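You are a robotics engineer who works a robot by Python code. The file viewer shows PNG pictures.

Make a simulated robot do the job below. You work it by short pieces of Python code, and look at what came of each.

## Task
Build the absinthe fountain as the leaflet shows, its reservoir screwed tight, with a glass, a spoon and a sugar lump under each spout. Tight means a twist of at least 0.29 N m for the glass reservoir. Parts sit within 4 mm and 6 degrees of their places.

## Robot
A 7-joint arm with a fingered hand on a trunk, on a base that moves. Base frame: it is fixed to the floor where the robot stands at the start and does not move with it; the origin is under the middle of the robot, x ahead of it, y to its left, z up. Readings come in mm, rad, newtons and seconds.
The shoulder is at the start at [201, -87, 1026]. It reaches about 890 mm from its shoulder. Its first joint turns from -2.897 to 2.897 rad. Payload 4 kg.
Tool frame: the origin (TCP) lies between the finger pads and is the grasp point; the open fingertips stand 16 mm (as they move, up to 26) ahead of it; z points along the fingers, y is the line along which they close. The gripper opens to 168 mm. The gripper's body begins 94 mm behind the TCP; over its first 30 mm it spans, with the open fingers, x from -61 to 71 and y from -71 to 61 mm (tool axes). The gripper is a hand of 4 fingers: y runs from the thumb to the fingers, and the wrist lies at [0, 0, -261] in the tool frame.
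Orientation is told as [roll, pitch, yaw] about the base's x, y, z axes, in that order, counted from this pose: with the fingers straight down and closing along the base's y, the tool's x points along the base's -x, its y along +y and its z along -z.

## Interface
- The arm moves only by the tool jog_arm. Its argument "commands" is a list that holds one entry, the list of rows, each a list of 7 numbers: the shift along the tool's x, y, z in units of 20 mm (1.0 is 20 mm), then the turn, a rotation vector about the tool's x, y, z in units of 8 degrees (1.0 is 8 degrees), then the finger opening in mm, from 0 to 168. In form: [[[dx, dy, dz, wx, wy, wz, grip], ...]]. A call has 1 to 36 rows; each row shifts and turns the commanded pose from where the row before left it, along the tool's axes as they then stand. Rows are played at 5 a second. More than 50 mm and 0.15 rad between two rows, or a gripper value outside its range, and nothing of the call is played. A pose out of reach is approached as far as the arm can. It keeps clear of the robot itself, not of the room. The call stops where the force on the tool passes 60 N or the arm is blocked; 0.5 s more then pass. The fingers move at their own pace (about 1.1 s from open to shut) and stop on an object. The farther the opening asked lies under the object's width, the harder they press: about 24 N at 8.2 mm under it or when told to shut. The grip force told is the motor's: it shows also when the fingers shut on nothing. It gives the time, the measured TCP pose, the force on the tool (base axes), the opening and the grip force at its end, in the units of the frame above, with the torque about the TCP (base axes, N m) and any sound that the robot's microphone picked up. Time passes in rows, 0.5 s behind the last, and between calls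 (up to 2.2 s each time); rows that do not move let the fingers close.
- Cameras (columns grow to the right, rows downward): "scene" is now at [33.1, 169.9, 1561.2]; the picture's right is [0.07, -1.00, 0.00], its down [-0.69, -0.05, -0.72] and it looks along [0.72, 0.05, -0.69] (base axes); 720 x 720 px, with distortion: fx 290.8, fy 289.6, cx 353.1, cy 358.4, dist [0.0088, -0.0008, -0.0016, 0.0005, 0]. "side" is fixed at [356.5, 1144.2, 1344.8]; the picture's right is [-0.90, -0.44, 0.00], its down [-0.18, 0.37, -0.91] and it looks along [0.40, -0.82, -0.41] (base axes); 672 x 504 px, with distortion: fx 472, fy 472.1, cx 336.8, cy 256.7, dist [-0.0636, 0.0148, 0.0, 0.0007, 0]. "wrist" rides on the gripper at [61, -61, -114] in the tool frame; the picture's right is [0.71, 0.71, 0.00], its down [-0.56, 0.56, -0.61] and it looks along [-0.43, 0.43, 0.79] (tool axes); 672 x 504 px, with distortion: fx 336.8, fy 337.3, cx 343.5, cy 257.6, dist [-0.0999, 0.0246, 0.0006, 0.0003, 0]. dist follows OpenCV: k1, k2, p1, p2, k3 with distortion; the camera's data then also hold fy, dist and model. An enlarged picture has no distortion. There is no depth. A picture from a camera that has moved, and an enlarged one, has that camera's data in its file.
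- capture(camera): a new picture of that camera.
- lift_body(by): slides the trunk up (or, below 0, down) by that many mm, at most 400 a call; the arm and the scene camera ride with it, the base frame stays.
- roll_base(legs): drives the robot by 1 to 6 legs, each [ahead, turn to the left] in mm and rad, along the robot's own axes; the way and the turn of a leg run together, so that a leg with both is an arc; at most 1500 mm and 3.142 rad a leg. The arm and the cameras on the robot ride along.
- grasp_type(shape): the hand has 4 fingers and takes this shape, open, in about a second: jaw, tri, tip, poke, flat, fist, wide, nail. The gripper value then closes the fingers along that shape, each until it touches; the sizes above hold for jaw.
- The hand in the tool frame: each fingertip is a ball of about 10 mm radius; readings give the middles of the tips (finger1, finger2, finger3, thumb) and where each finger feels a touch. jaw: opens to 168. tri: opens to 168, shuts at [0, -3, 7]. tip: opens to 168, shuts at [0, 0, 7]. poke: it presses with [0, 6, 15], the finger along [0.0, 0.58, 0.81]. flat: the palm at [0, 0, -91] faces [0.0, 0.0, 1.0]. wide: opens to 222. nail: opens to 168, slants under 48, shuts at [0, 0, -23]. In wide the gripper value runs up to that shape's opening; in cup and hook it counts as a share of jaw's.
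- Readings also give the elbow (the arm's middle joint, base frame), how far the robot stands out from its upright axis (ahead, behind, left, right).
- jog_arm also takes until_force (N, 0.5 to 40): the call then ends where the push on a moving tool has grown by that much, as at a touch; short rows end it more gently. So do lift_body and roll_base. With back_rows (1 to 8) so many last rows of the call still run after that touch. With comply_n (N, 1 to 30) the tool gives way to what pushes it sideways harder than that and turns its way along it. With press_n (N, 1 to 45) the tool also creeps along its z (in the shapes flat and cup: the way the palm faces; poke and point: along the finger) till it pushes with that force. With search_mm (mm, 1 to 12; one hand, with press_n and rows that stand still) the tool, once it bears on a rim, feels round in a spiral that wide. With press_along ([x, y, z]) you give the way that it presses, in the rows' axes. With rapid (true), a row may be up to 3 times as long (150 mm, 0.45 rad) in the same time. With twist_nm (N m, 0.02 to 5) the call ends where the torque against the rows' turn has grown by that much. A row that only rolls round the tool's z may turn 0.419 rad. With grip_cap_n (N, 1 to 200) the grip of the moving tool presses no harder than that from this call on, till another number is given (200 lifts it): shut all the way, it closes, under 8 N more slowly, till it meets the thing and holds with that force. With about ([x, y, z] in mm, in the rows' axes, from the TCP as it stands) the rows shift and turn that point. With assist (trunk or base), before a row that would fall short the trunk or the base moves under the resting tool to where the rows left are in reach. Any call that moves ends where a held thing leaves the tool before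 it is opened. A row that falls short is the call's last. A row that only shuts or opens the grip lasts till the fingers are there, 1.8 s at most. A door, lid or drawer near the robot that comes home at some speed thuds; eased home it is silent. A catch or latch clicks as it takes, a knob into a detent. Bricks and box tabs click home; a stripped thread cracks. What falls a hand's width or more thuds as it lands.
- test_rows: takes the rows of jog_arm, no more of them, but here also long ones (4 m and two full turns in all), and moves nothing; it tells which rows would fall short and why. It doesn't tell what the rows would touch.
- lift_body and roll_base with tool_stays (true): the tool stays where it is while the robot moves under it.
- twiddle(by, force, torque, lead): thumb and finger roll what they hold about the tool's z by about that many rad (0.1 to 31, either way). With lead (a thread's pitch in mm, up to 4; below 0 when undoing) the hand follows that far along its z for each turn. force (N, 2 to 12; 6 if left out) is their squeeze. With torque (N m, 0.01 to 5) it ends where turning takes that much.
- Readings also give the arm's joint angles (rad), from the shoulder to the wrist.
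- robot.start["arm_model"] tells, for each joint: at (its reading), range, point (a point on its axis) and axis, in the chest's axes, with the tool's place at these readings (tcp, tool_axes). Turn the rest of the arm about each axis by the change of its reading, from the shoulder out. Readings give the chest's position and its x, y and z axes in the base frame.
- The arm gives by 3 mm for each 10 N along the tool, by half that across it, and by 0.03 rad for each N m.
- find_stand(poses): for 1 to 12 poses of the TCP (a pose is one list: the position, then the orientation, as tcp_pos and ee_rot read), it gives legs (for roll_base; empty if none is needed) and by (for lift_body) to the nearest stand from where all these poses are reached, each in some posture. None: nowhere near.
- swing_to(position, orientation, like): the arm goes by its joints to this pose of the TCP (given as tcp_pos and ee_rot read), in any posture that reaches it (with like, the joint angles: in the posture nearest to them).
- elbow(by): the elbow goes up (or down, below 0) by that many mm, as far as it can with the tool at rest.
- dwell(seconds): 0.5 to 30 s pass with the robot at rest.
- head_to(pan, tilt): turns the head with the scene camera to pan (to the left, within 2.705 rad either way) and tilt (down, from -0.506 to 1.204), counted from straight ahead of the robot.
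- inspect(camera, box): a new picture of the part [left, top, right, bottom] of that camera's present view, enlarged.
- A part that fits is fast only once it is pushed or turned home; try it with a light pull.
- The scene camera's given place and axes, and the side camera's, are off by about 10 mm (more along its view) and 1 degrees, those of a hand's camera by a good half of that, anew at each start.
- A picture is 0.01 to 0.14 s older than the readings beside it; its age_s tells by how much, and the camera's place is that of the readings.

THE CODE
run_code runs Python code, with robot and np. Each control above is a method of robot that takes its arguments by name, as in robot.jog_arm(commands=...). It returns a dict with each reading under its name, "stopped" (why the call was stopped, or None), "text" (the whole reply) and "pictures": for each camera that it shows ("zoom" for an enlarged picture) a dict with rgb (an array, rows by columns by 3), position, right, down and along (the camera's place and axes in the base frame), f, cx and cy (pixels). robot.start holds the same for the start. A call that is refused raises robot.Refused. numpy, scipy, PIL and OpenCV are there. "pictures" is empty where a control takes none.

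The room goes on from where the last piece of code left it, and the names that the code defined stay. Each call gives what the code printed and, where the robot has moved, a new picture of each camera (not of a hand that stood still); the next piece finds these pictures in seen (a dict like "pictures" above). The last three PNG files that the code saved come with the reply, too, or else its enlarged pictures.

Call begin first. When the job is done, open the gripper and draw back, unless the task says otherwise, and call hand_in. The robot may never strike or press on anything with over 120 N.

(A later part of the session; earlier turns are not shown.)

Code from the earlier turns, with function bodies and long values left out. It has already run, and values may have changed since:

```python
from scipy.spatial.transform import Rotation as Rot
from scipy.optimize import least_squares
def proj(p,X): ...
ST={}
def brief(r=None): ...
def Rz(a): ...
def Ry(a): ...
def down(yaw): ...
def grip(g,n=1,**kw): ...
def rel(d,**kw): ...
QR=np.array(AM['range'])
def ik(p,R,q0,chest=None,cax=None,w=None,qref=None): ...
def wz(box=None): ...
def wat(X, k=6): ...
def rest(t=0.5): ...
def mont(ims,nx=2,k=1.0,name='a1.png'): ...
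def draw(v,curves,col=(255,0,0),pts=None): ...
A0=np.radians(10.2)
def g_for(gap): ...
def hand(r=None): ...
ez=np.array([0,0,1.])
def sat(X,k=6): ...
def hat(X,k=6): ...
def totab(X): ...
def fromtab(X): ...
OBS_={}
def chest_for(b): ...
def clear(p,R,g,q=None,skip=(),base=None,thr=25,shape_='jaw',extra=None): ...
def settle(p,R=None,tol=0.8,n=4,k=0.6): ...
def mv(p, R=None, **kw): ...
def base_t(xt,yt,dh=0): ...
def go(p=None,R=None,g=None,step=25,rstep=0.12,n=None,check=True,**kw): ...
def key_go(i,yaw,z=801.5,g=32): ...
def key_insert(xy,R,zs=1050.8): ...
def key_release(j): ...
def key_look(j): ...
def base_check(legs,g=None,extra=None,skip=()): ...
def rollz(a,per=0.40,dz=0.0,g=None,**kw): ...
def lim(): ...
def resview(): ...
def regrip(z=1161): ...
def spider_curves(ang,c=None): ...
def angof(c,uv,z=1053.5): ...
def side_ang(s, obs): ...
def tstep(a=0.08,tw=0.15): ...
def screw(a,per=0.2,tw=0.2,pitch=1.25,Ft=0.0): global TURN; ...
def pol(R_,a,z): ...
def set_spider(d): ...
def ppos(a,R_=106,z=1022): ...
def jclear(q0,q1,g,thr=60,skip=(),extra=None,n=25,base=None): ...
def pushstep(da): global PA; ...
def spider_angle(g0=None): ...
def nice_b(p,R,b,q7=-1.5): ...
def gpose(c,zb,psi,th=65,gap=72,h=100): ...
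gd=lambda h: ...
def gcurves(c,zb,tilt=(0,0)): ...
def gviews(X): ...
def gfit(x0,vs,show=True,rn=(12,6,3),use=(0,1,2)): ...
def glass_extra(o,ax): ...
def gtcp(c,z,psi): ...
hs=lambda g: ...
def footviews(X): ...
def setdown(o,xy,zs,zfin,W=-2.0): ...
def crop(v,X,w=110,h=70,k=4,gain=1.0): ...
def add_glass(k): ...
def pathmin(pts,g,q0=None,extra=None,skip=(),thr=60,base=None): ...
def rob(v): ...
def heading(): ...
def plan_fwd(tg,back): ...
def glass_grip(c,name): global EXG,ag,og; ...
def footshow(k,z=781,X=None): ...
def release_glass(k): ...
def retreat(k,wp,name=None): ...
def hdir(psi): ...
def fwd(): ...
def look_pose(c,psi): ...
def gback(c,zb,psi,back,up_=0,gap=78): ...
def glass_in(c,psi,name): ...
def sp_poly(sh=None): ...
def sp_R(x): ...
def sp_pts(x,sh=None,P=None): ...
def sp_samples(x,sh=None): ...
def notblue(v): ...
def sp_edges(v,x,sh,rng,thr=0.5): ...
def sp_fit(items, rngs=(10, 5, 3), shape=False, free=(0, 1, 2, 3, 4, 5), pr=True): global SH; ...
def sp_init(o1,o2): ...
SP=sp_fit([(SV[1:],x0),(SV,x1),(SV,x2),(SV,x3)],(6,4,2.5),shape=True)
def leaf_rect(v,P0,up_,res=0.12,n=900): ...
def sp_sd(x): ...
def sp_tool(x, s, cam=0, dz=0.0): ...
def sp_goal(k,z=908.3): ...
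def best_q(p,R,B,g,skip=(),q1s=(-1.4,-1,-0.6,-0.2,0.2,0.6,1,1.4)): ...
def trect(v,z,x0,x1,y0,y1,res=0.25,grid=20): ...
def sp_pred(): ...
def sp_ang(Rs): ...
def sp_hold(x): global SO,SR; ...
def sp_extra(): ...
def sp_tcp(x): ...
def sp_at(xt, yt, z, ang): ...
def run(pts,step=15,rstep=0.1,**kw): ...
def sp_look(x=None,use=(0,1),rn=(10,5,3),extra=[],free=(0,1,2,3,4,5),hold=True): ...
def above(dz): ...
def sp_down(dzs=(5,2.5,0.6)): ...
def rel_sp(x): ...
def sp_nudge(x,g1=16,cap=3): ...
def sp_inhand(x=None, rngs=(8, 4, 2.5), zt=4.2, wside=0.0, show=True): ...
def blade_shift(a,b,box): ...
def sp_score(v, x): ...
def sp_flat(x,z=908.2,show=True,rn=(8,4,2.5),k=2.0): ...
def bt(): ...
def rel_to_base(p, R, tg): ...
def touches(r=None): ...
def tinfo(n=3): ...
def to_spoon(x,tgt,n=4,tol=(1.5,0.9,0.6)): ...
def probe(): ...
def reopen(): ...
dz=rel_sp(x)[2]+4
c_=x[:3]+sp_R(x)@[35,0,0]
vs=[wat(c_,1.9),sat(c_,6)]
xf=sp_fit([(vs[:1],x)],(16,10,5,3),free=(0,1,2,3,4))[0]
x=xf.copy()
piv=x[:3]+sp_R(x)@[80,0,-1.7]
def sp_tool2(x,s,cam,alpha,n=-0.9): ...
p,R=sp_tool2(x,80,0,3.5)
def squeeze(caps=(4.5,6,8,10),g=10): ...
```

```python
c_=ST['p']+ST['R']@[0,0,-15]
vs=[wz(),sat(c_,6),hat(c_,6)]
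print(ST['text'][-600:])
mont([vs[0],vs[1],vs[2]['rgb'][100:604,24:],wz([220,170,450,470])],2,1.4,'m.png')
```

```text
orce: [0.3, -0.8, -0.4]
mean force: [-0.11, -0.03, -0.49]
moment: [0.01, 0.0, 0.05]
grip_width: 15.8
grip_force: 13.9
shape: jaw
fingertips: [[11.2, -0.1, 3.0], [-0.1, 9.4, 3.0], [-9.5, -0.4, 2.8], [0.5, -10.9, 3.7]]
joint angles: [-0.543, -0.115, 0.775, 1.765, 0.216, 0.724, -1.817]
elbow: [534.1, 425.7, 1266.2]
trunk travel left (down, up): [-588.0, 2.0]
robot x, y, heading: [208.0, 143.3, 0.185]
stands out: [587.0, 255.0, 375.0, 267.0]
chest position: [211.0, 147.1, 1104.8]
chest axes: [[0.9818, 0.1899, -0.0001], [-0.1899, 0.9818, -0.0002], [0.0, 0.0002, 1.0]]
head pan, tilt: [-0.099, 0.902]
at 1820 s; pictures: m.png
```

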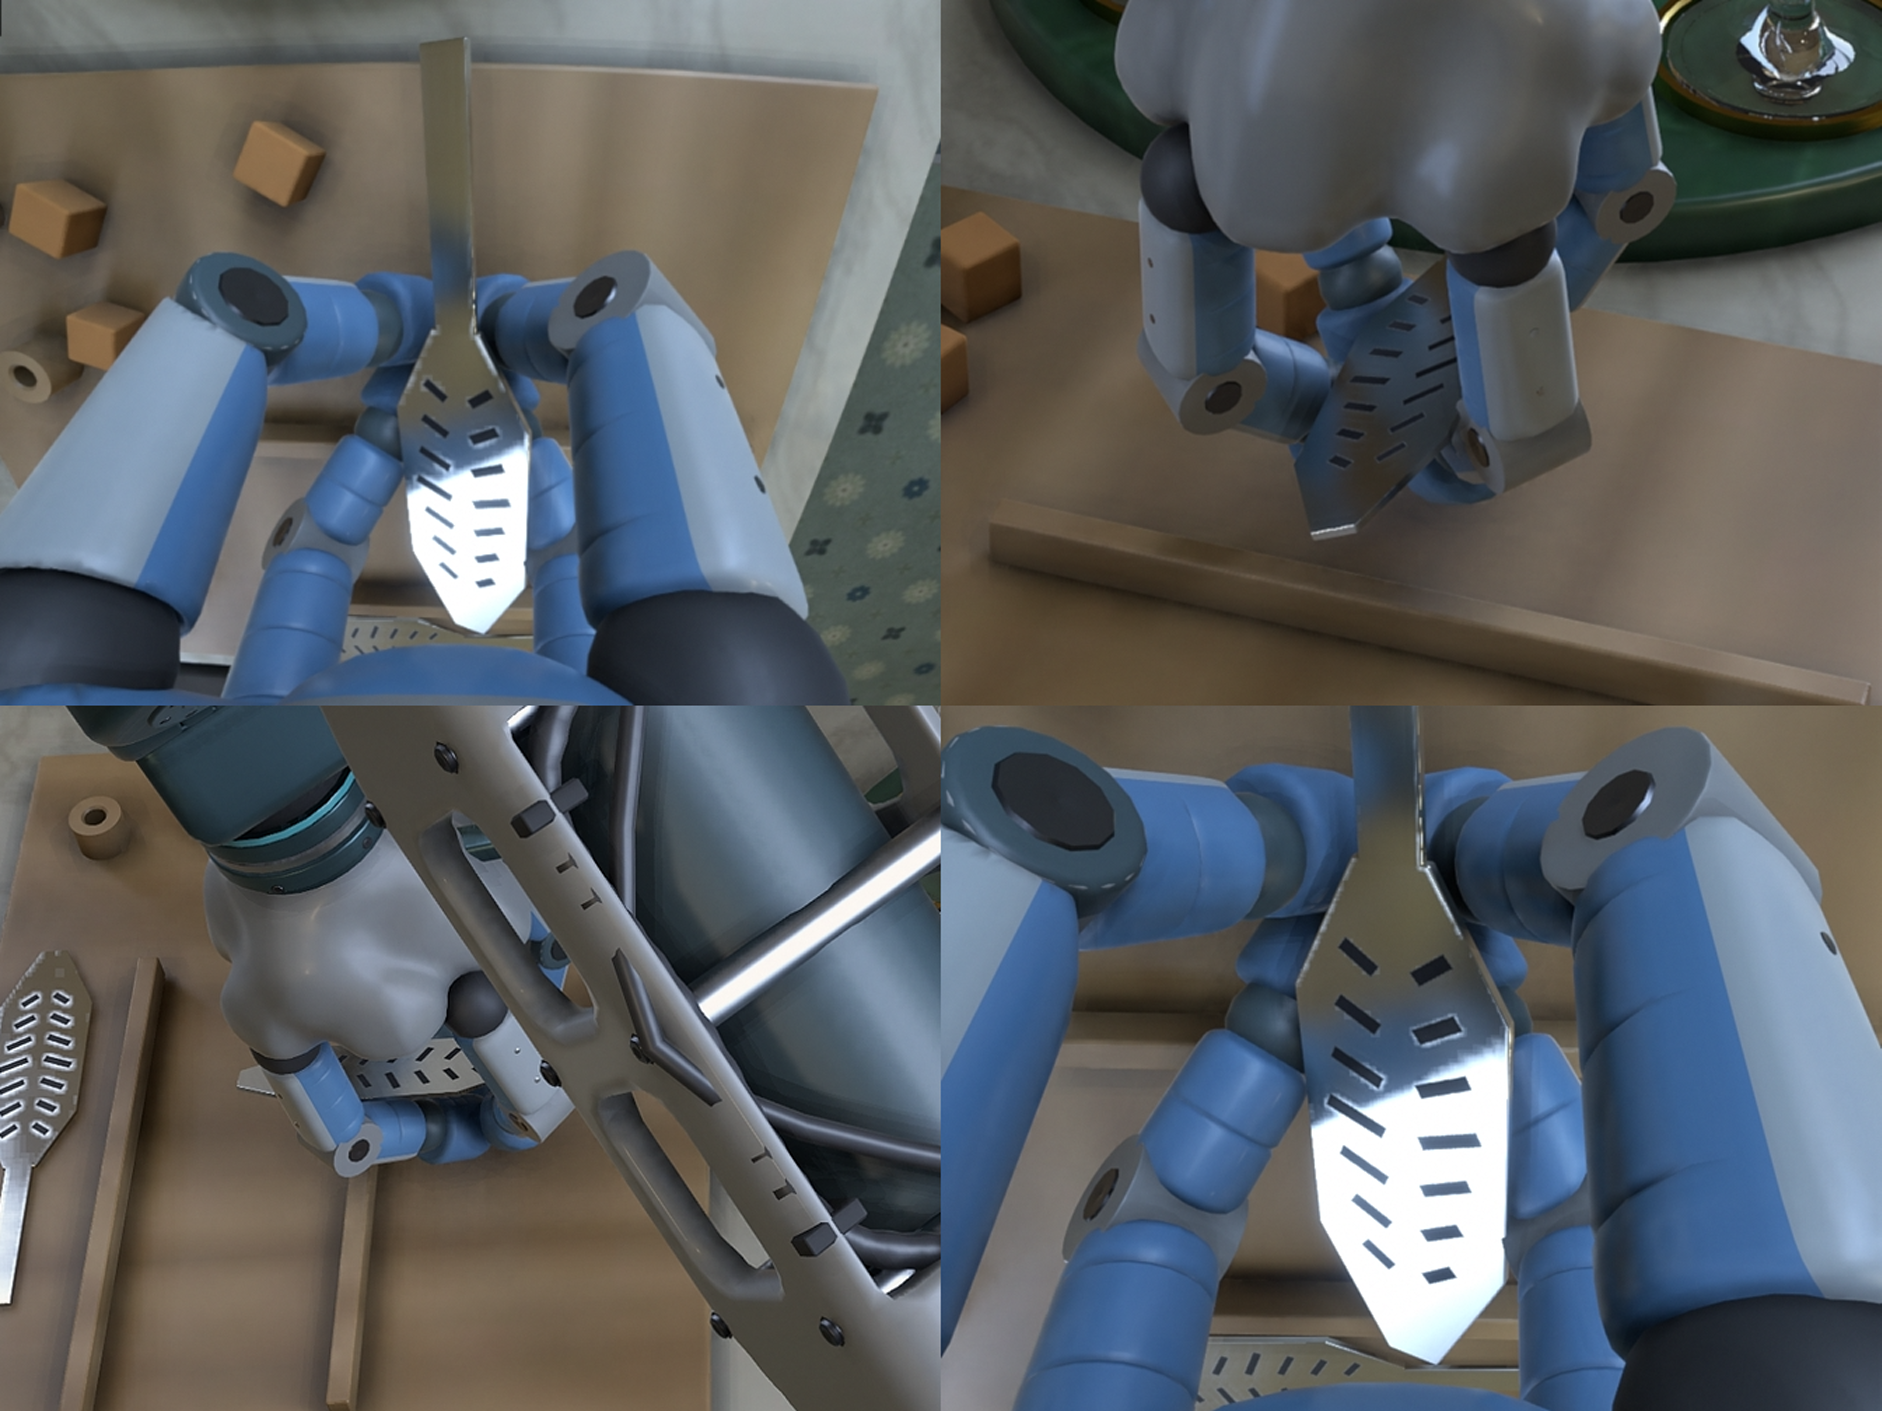

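```python
print(robot.start['arm_model'][0] if isinstance(robot.start['arm_model'],list) else {k:(v if k!='joints' else [j['range'] for j in v]) for k,v in robot.start['arm_model'].items()})
vs=[wz(),sat(c_,6)]
best=[]
for roll_ in (-25,-10,10,25):
  for pit in (0,8,16):
    x0=np.r_[0,0,0,A0+np.radians(-90),np.radians(pit),np.radians(roll_)]; x0[:3]=ST['p']+ST['R']@[0,0,-14]-sp_R(x0)@[12,0,0]
    xf=sp_fit([(vs,x0)],(20,12,6,3),pr=False)[0]; best.append((sp_score(vs[0],xf)+sp_score(vs[1],xf),xf))
best.sort(key=lambda t:-t[0]); xb=best[0][1]; print([round(b[0],1) for b in best]); print(totab(xb[:3]),np.degrees(xb[3:]-[A0,0,0]),rel_sp(xb))
mont([draw(v,[sp_pts(xb)]) for v in vs],2,1.3,'m.png')
```

```text
{'at': [0.55048, -0.34313, -0.08692, 1.48144, 0.00017, 1.74707, -1.77832], 'range': [[-2.86234, 2.86234], [-2.35619, 2.35619], [-1.46608, 2.05949], [0.03491, 2.56563], [-1.46608, 1.46608], [-2.00713, 2.00713], [-3.00197, 3.00197]], 'point': [[60.0, 0.0, -159.7], [201.5, -86.8, -79.7], [201.5, -86.8, 0.1], [214.2, -89.5, 264.5], [411.8, -131.1, 337.0], [484.0, -146.3, 350.1], [484.0, -146.2, 280.1]], 'axis': [[0.0, 0.0, -1.0], [0.0, 0.0, -1.0], [0.2058, 0.9786, 0.0], [0.2058, 0.9786, 0.0], [0.1716, -0.0361, -0.9845], [0.2059, 0.9786, 0.0], [0.0001, 0.0, -1.0]], 'slides': [False, False, False, False, False, False, False], 'tcp': [484.0, -146.2, 89.3], 'tool_axes': [[-1.0, -0.0001, -0.0001], [-0.0001, 1.0, 0.0], [0.0001, 0.0, -1.0]]}
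[27.4, 26.4, 26.3, 23.8, 23.7, 22.3, 22.2, 20.7, 19.7, 19.5, 19.0, 18.5]
[-39.14 286.28 815.04] [-88.91  -1.04 -18.76] [ 20.5    9.63 -21.39]
at 1820 s; pictures: m.png
```

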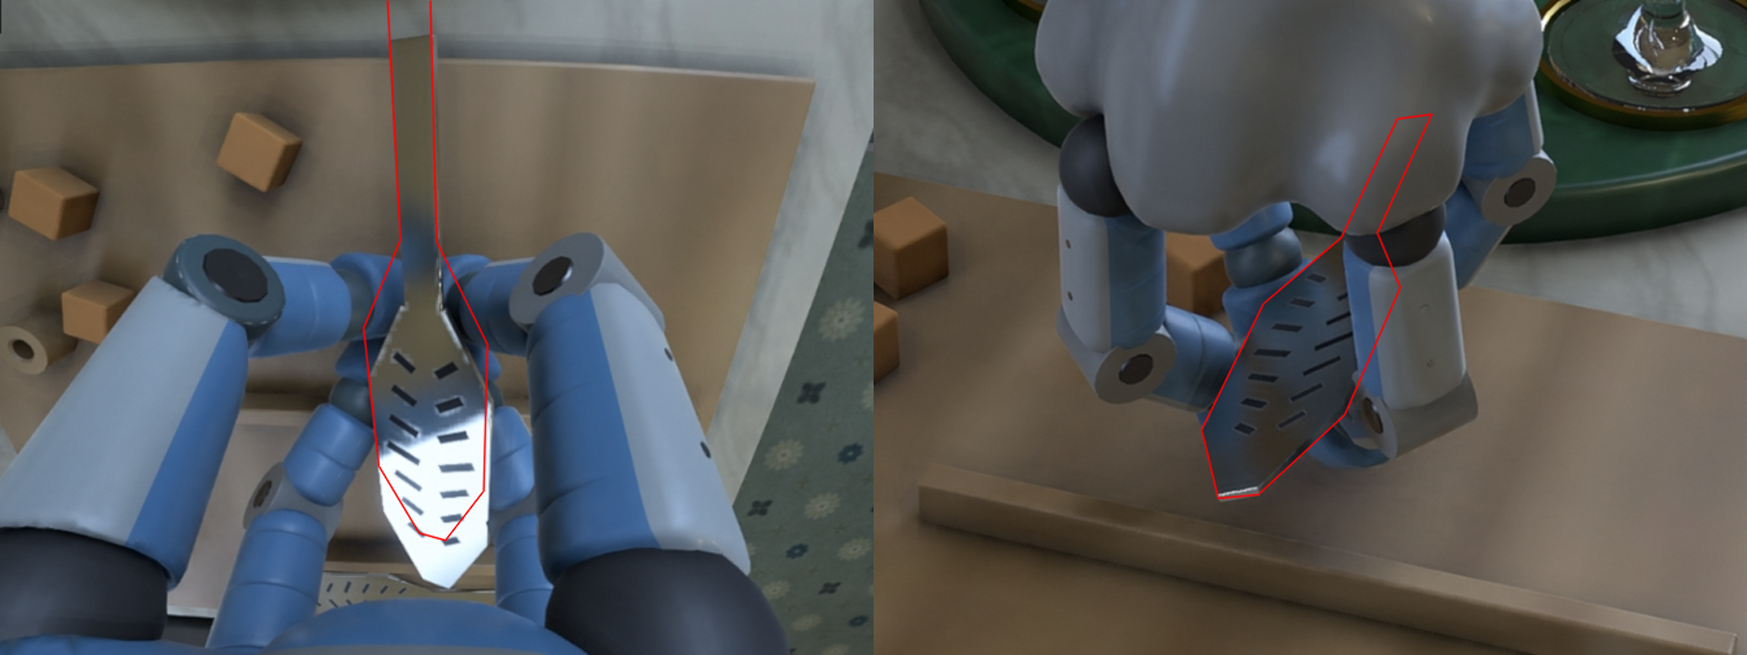

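```python
def f(y):
    Rs=sp_R(y); P=lambda s,t=0:y[:3]+Rs@[s,t,0]
    return np.r_[proj(vs[0],P(-51.6))-[336,448],proj(vs[0],P(104.7))-[318.5,28.5],proj(vs[0],P(50.3))-[325,234],proj(vs[1],P(-51.6))-[280,380],(y[5]+0.35)*5]
s=least_squares(f,xb); print(s.fun.round(1)); 
xb=sp_fit([(vs,s.x)],(8,5,3))[0]; print(rel_sp(xb))
mont([draw(v,[sp_pts(xb)]) for v in vs],2,1.3,'m.png')
def horR(psi,up=8,roll=0):
    # level hand pointing along table direction psi, tipped up by 'up', camera on top (roll about the fingers' axis in degrees)
    return Rz(A0+np.radians(psi))@Ry(-np.radians(90+up))@down(3*np.pi/4)@Rz(np.radians(roll))
Rh=horR(0); print('z',Rz(-A0)@Rh[:,2],'cam',Rz(-A0)@Rh@[.707,-.707,0])
def iks(p,R,B,dz=0):
    out=[]; ch,cax=chest_for(B); ch=ch+[0,0,dz]
    for q1 in (-1.2,-0.6,0,0.6,1.2):
        for q7 in (-2,0,2):
            q0=np.array([q1,-q1,0.5,1.6,0,-0.6,q7]); q,e=ik(np.array(p,float),R,q0,ch,cax,w=[10,1,0,0,1,0,0])
            m=np.min(np.minimum(q-QR[:,0],QR[:,1]-q))
            if e<1 and m>0.1: out.append(np.round(q,2)); break
    return out
for name,p_,psi in [('edge',fromtab([-212,250,772]),0),('edge3',fromtab([-212,440,772]),0),('FR',pol(195,-135,907),45),('FL',pol(195,135,907),-45)]:
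    for xt in (-950,-1050,-1150):
        print(name,xt,iks(p_,horR(psi),base_t(xt,0)))
```

```text
[ 2.7  2.4 -1.2 -1.1  2.1 -1.5 -2.7  1.4  0. ]
spoon tab [-40.7  297.54 823.73] yaw_t -88.4 pitch -3.1 roll -20.6
med px 0.54 63
[ 33.09  13.84 -27.55]
z [ 0.99 -0.    0.14] cam [-0.14 -0.    0.99]
edge -950 []
edge -1050 []
edge -1150 []
edge3 -950 []
edge3 -1050 []
edge3 -1150 []
FR -950 []
FR -1050 []
FR -1150 []
FL -950 []
FL -1050 []
FL -1150 []
at 1820 s; pictures: m.png
```

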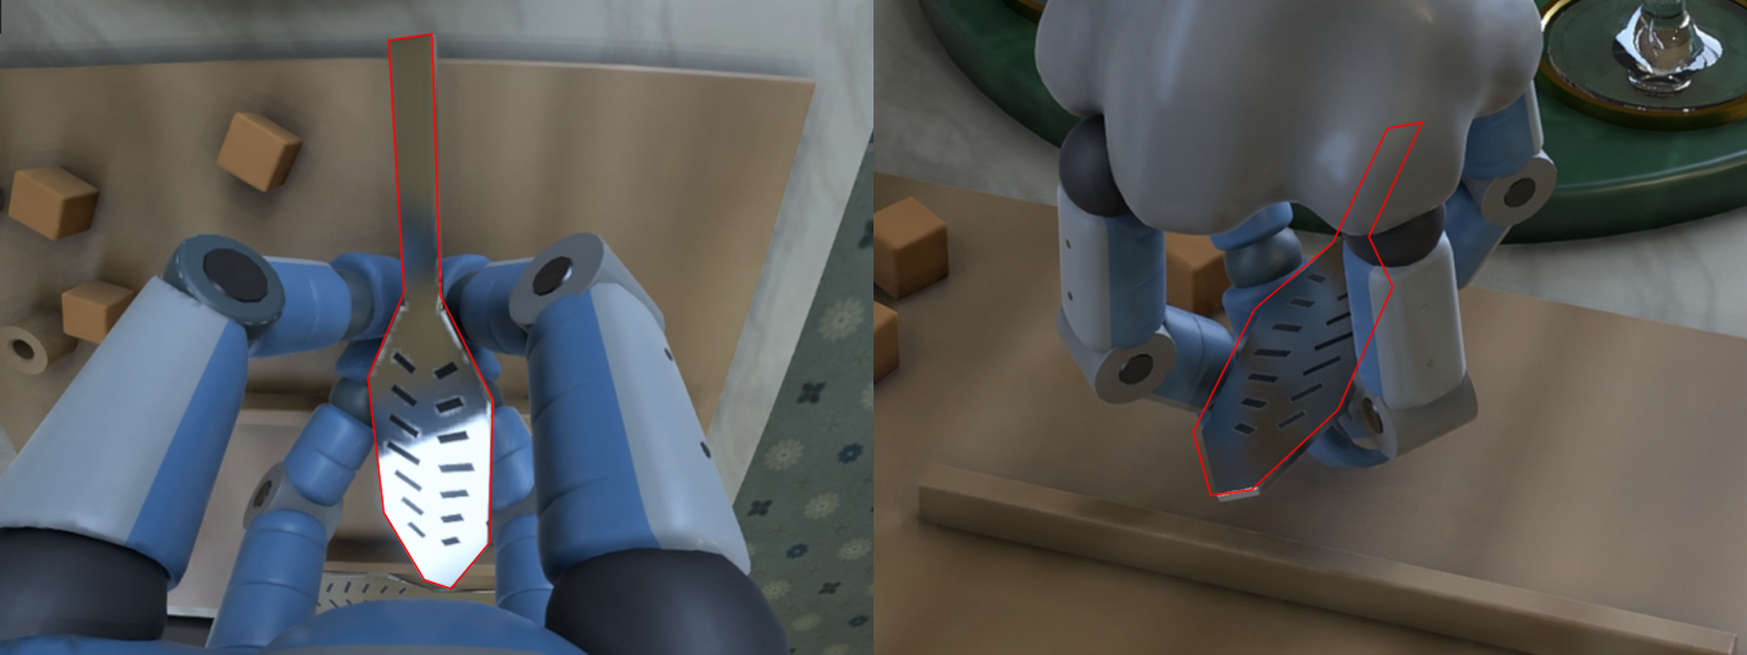

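```python
def iks(p,R,B,dz=0,pr=False):
    out=[]; ch,cax=chest_for(B); ch=ch+[0,0,dz]
    for q1 in (-1.2,-0.4,0.4,1.2):
        for q7 in (-2,2):
            q0=np.array([q1,-q1,0.5,1.6,0,-0.6,q7]); q,e=ik(np.array(p,float),R,q0,ch,cax,w=[2,1,0,0,1,0,0])
            m=np.min(np.minimum(q-QR[:,0],QR[:,1]-q)); out.append((round(e,1),-round(m,2),np.round(q,2)))
    out.sort(key=lambda t:(t[0]>1 and t[0],t[1])); return out[0]
print(QR)
for name,p_,psi in [('edge',fromtab([-212,250,772]),0),('edge3',fromtab([-212,440,772]),0),('FR',pol(195,-135,907),45),('FL',pol(195,135,907),-45)]:
    for xt in (-850,-1000):
        for dz in (0,-200):
            print(name,xt,dz,iks(p_,horR(psi),base_t(xt,0),dz))
```

```text
[[-2.86  2.86]
 [-2.36  2.36]
 [-1.47  2.06]
 [ 0.03  2.57]
 [-1.47  1.47]
 [-2.01  2.01]
 [-3.    3.  ]]
edge -850 0 (np.float64(0.0), np.float64(-0.2), array([-1.2 ,  1.03,  1.83,  1.34, -0.76, -1.81,  1.59]))
edge -850 -200 (np.float64(0.0), np.float64(-0.2), array([-1.21,  1.05,  1.06,  2.12, -0.75, -1.81,  1.59]))
edge -1000 0 (np.float64(8.9), np.float64(-0.0), array([-0.98,  0.56,  2.06,  0.52,  0.79, -0.99,  3.  ]))
edge -1000 -200 (np.float64(0.0), np.float64(-0.17), array([-1.39,  1.11,  1.3 ,  1.24,  0.58, -1.04,  2.83]))
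edge3 -850 0 (np.float64(28.7), np.float64(-0.0), array([-1.11,  0.05,  2.06,  0.57,  1.35, -0.51, -2.91]))
edge3 -850 -200 (np.float64(0.0), np.float64(-0.05), array([-1.58,  0.71,  1.4 ,  1.19,  1.3 , -0.66, -2.95]))
edge3 -1000 0 (np.float64(63.1), np.float64(-0.0), array([-0.86,  0.06,  2.06,  0.28,  0.89, -0.59,  2.92]))
edge3 -1000 -200 (np.float64(0.0), np.float64(-0.14), array([-0.44, -0.56,  1.82,  0.17,  1.09, -0.36,  2.74]))
FR -850 0 (np.float64(1.0), np.float64(-0.0), array([ 1.1 , -0.51,  2.06,  0.04, -1.47, -0.22,  1.83]))
FR -850 -200 (np.float64(0.0), np.float64(-0.07), array([ 1.44, -0.94,  1.22,  0.91, -1.4 , -0.27,  1.8 ]))
FR -1000 0 (np.float64(61.1), np.float64(-0.16), array([ 0.57,  0.  ,  1.88,  0.22, -1.3 , -0.23,  1.86]))
FR -1000 -200 (np.float64(25.0), np.float64(-0.14), array([ 0.58,  0.  ,  1.52,  0.24, -1.33, -0.18,  2.18]))
FL -850 0 (np.float64(1.0), np.float64(-0.0), array([-1.1 ,  0.51,  2.06,  0.04,  1.47, -0.22,  2.88]))
FL -850 -200 (np.float64(0.0), np.float64(-0.07), array([-1.44,  0.94,  1.22,  0.91,  1.4 , -0.27,  2.92]))
FL -1000 0 (np.float64(61.0), np.float64(-0.15), array([-0.57, -0.  ,  1.88,  0.22,  1.3 , -0.23,  2.85]))
FL -1000 -200 (np.float64(24.9), np.float64(-0.14), array([-0.58, -0.  ,  1.52,  0.24,  1.33, -0.18,  2.53]))
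at 1820 s; pictures: none, as the robot has not moved
```

```python
OBS_.pop('sp1',None); sp_hold(xb)
R1=ST['R'].copy(); p1=ST['p'].copy()
yaw0=np.degrees(xb[3]-A0); print(yaw0)
Rt=lambda a:Rz(np.radians(a))@R1
c0=p1+R1@[0,0,6]
def pose(c,a): R=Rt(a); return (np.array(c)-R@[0,0,6],R)
cz=c0[2]+12
way=[(p1,R1),pose(c0+ez*12,0),pose(fromtab([-55,275,cz]),-30),pose(fromtab([-75,268,cz]),-60),pose(fromtab([-88,255,cz]),-180-yaw0)]
print(totab(c0),pathmin(way,10,extra=sp_extra(),thr=45))
```

```text
tips middle on spoon: s 33.1 t 13.8 n -27.6
-88.35247758228373
[-36.52 266.26 791.33] ([(7.2, 'tray', 't2'), (16.9, 'table', 't2'), (18.1, 'railR', 't1'), (32.6, 'lump3', 'f3'), (42.3, 'plate', 'held')], np.float64(0.0), array([-0.7 ,  0.33,  0.66,  1.93, -0.11,  0.74, -0.31]))
at 1820 s; pictures: none, as the robot has not moved
```

```python
r=go(*way[1],step=2,check=False); print(r['stopped']); hand()
if r['stopped']: r=go(*way[1],step=2,check=False)
a=wz()
r=go(*way[2],step=4,rstep=0.04); b_=wz()
mont([a,b_],2,1.2,'m.png')
```

```text
STOPPED stopped in row 2: the held thing left the tool; the commanded pose is now the measured one
stopped in row 2: the held thing left the tool; the commanded pose is now the measured one
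w 15.8 gf 13.8 tips [[11.2, -0.1, 3.0], [-0.1, 9.4, 3.0], [-9.5, -0.4, 2.8], [0.5, -10.9, 3.7]] touch []
at 1825 s; pictures: scene, wrist, side, m.png
```

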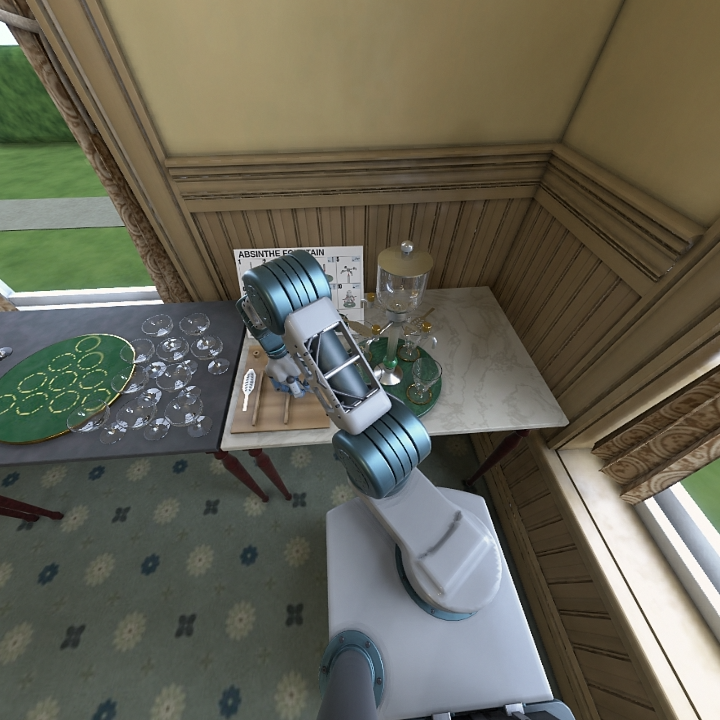

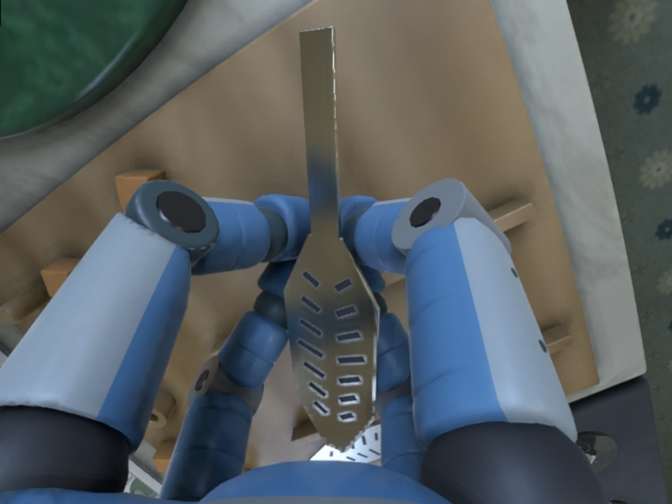

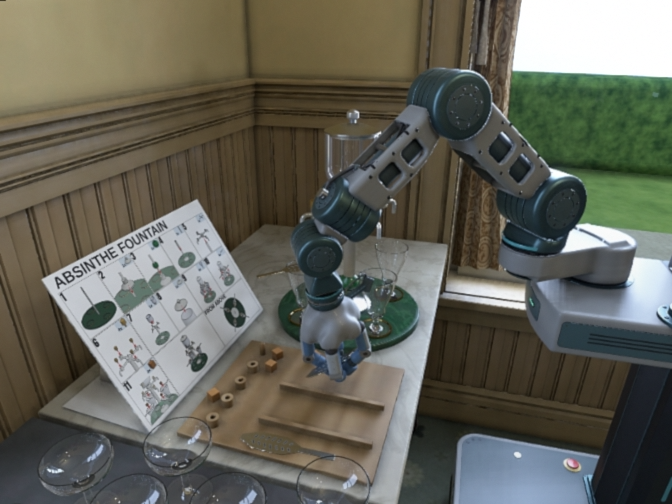

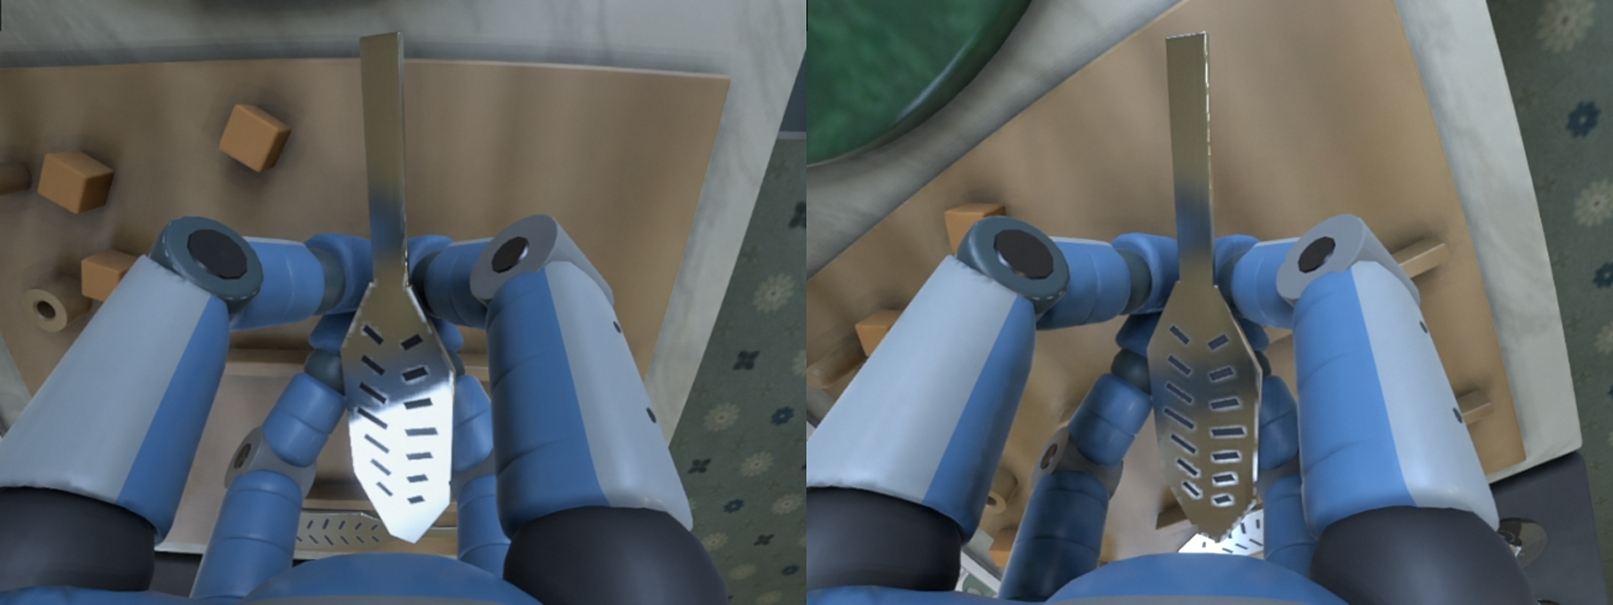

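```python
for w in way[3:]:
    r=go(*w,step=4,rstep=0.04)
    if r['stopped']: break
pl,Rl=pose(fromtab([-88,255,787.5]),-180-yaw0); print(clear(pl,Rl,g_for(44),None,thr=30))
r=go(pl,Rl,step=2,until_force=4); settle(pl,Rl,n=2); brief(); hand()
c_=ST['p']+ST['R']@[0,0,-15]
mont([wz(),sat(c_,6)],2,1.2,'m.png')
```

```text
[(-1.0, 'tray', 't2'), (8.7, 'table', 't2'), (11.5, 'railR', 'f1')]
settled [ 1.46 -1.34  0.37] [0.006, -0.001, -0.004]
t 1835.2 tcp [629.4 484.4 793. ] rot [-0.152, 0.144, -0.647] F [ 0.1 -0.7 -0.4] M [-0.02, 0.02, 0.01] w 15.8 gf 13.8 q [-0.67, 0.28, 0.71, 1.92, -0.11, 0.7, -0.29] 
w 15.8 gf 13.8 tips [[11.2, -0.1, 3.0], [-0.1, 9.4, 3.0], [-9.5, -0.4, 2.8], [0.5, -10.9, 3.7]] touch []
at 1835 s; pictures: scene, wrist, side, m.png
```

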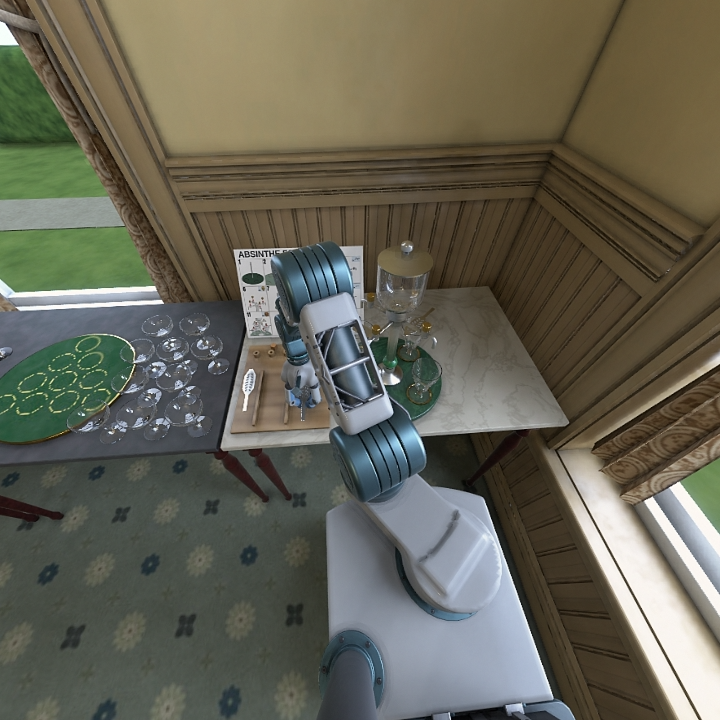

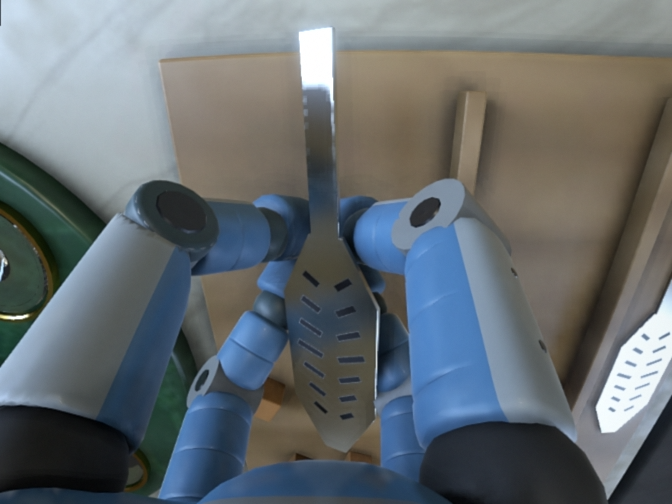

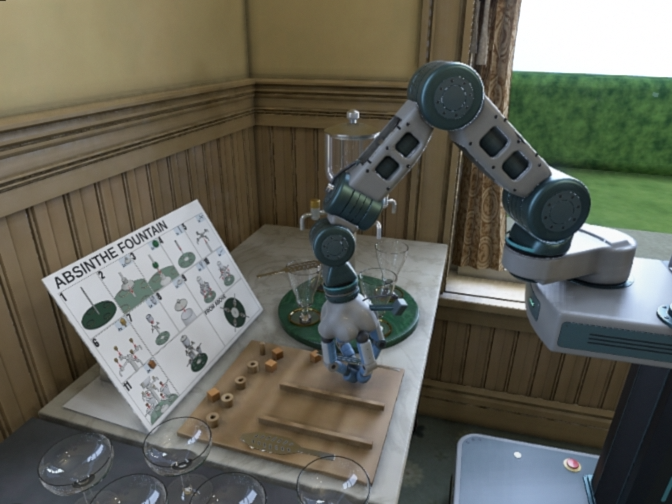

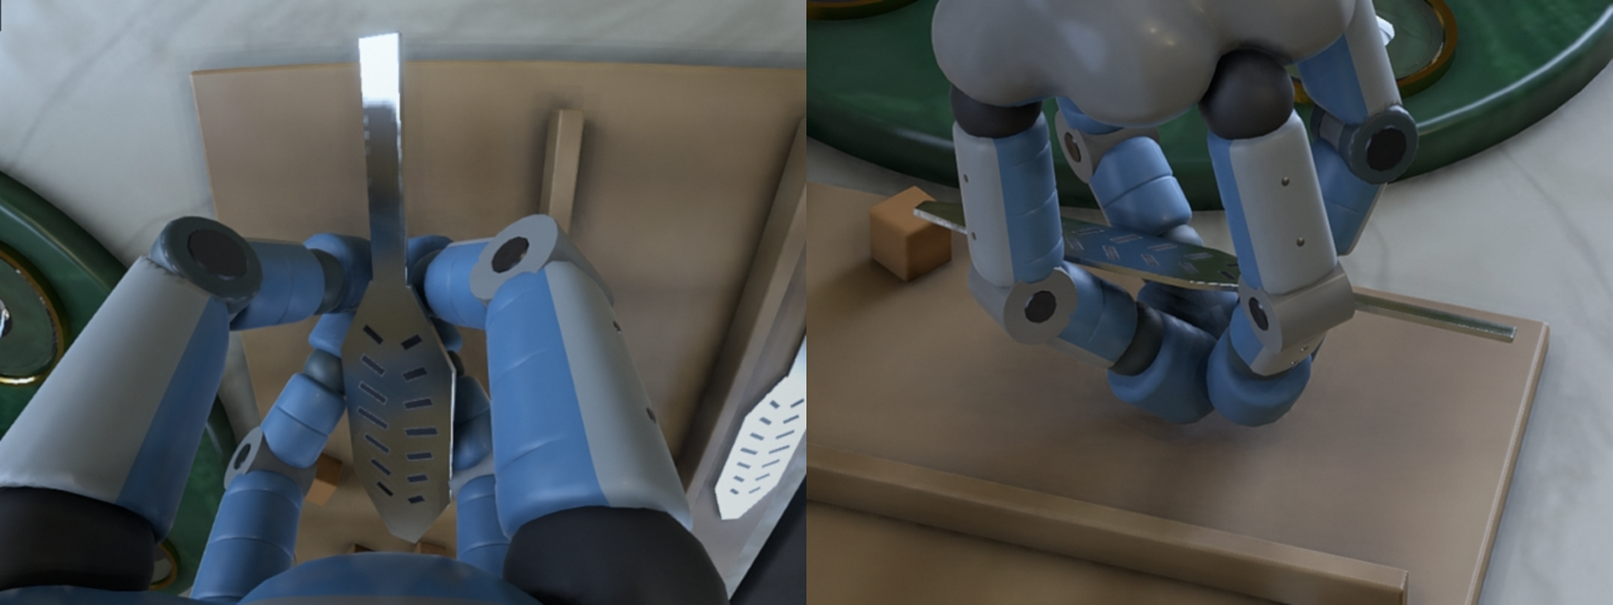

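```python
ims=[]
for g_ in (14,18,22,26,30,34):
    grip(g_,2,grip_cap_n=5)
    if g_ in (18,26,34): ims+= [wz(),sat(c_,6)]
hand(); mont(ims,2,1,'m.png')
```

```text
w 32.7 gf 0.0 tips [[26.1, -0.5, 6.9], [0.0, 25.9, 6.1], [-25.9, 0.1, 6.4], [-0.2, -26.2, 6.8]] touch []
at 1840 s; pictures: scene, wrist, side, m.png
```

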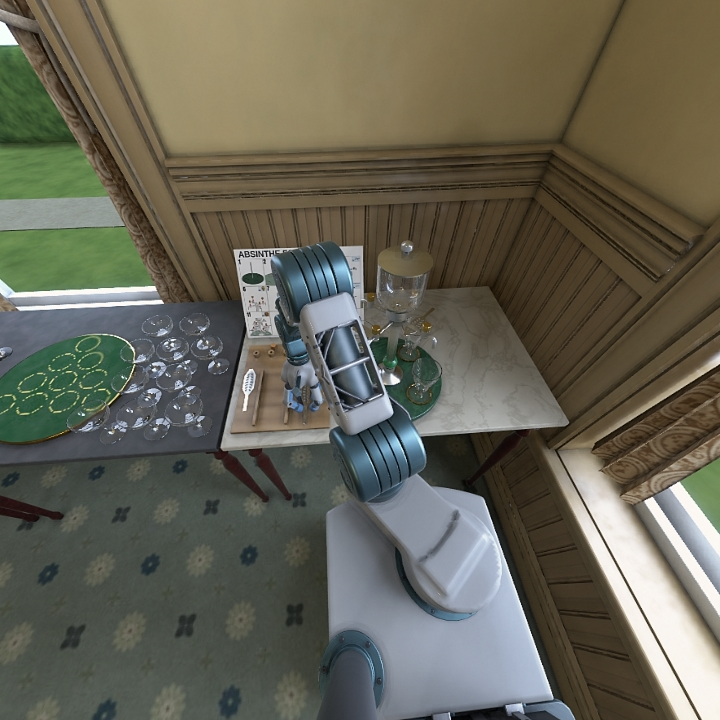

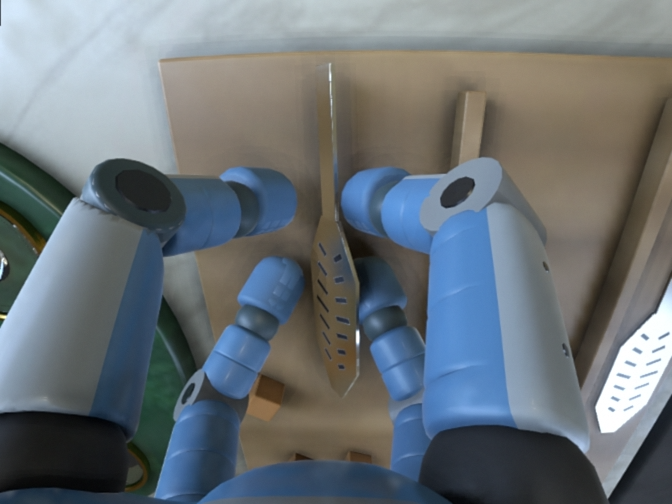

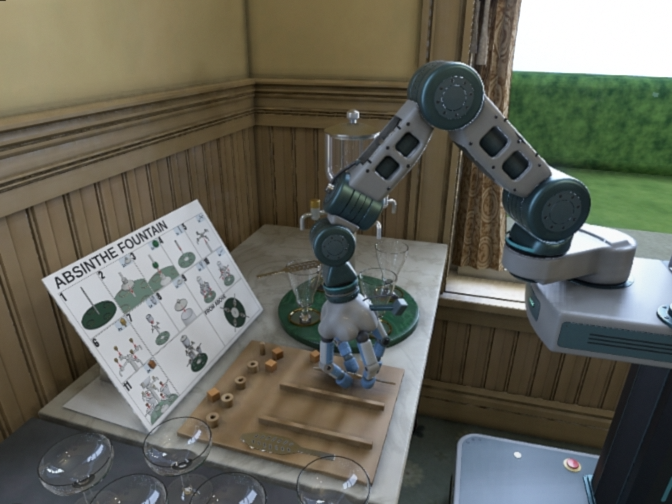

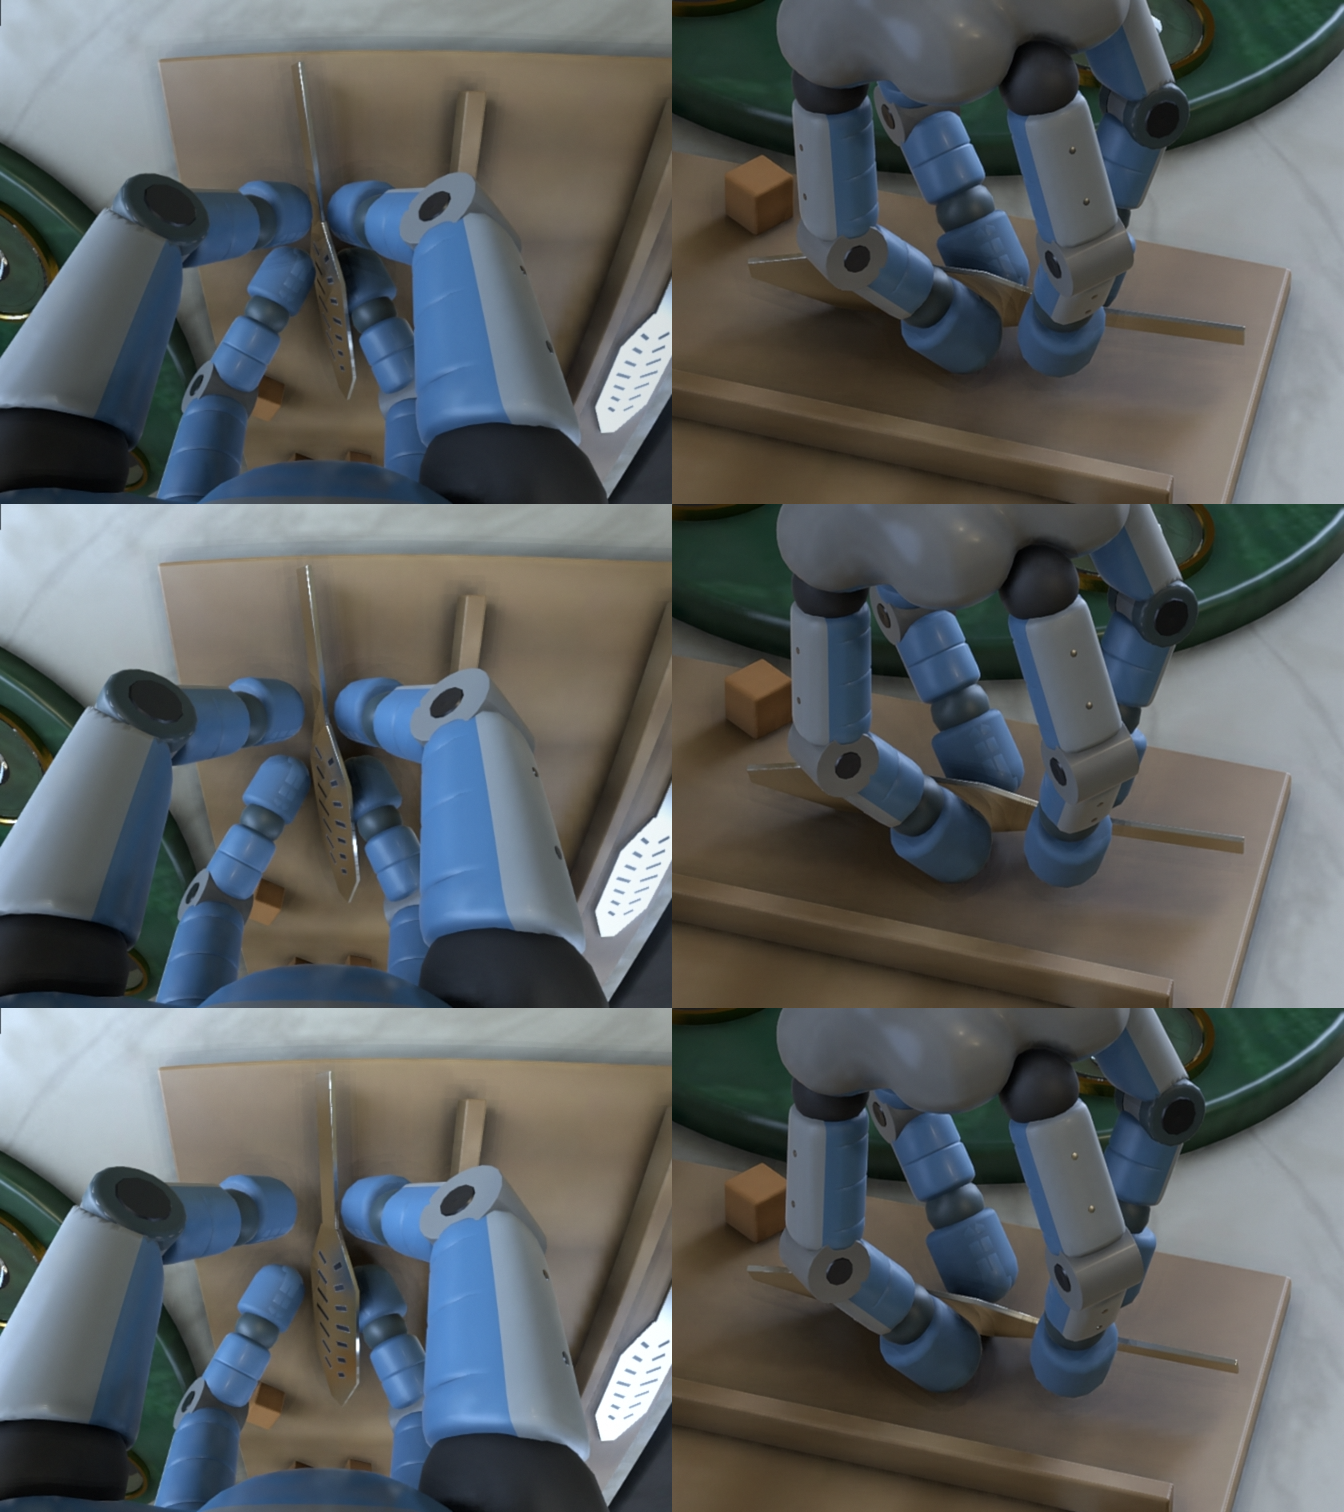

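```python
ims=[]
for g_ in (30,26,22,18,14):
    grip(g_,2,grip_cap_n=4)
    if g_ in (22,14): ims+= [wz(),sat(c_,6)]
hand(); brief(); mont(ims,2,1.2,'m.png')
```

```text
w 17.8 gf 4.5 tips [[13.9, -0.4, 3.9], [0.2, 12.7, 4.9], [-14.1, -0.4, 4.8], [-0.3, -13.9, 4.4]] touch ['touch: [[6.5, -5.0, 2.9], [-4.8, 6.6, 4.2], [-7.8, 6.5, 6.2], [5.9, -8.1, 6.3]]']
t 1844.9 tcp [629.5 484.5 793.1] rot [-0.15, 0.144, -0.647] F [0.3 0.3 0. ] M [0.02, 0.0, -0.03] w 17.8 gf 4.5 q [-0.67, 0.28, 0.71, 1.92, -0.11, 0.7, -0.29]
at 1845 s; pictures: scene, wrist, side, m.png
```

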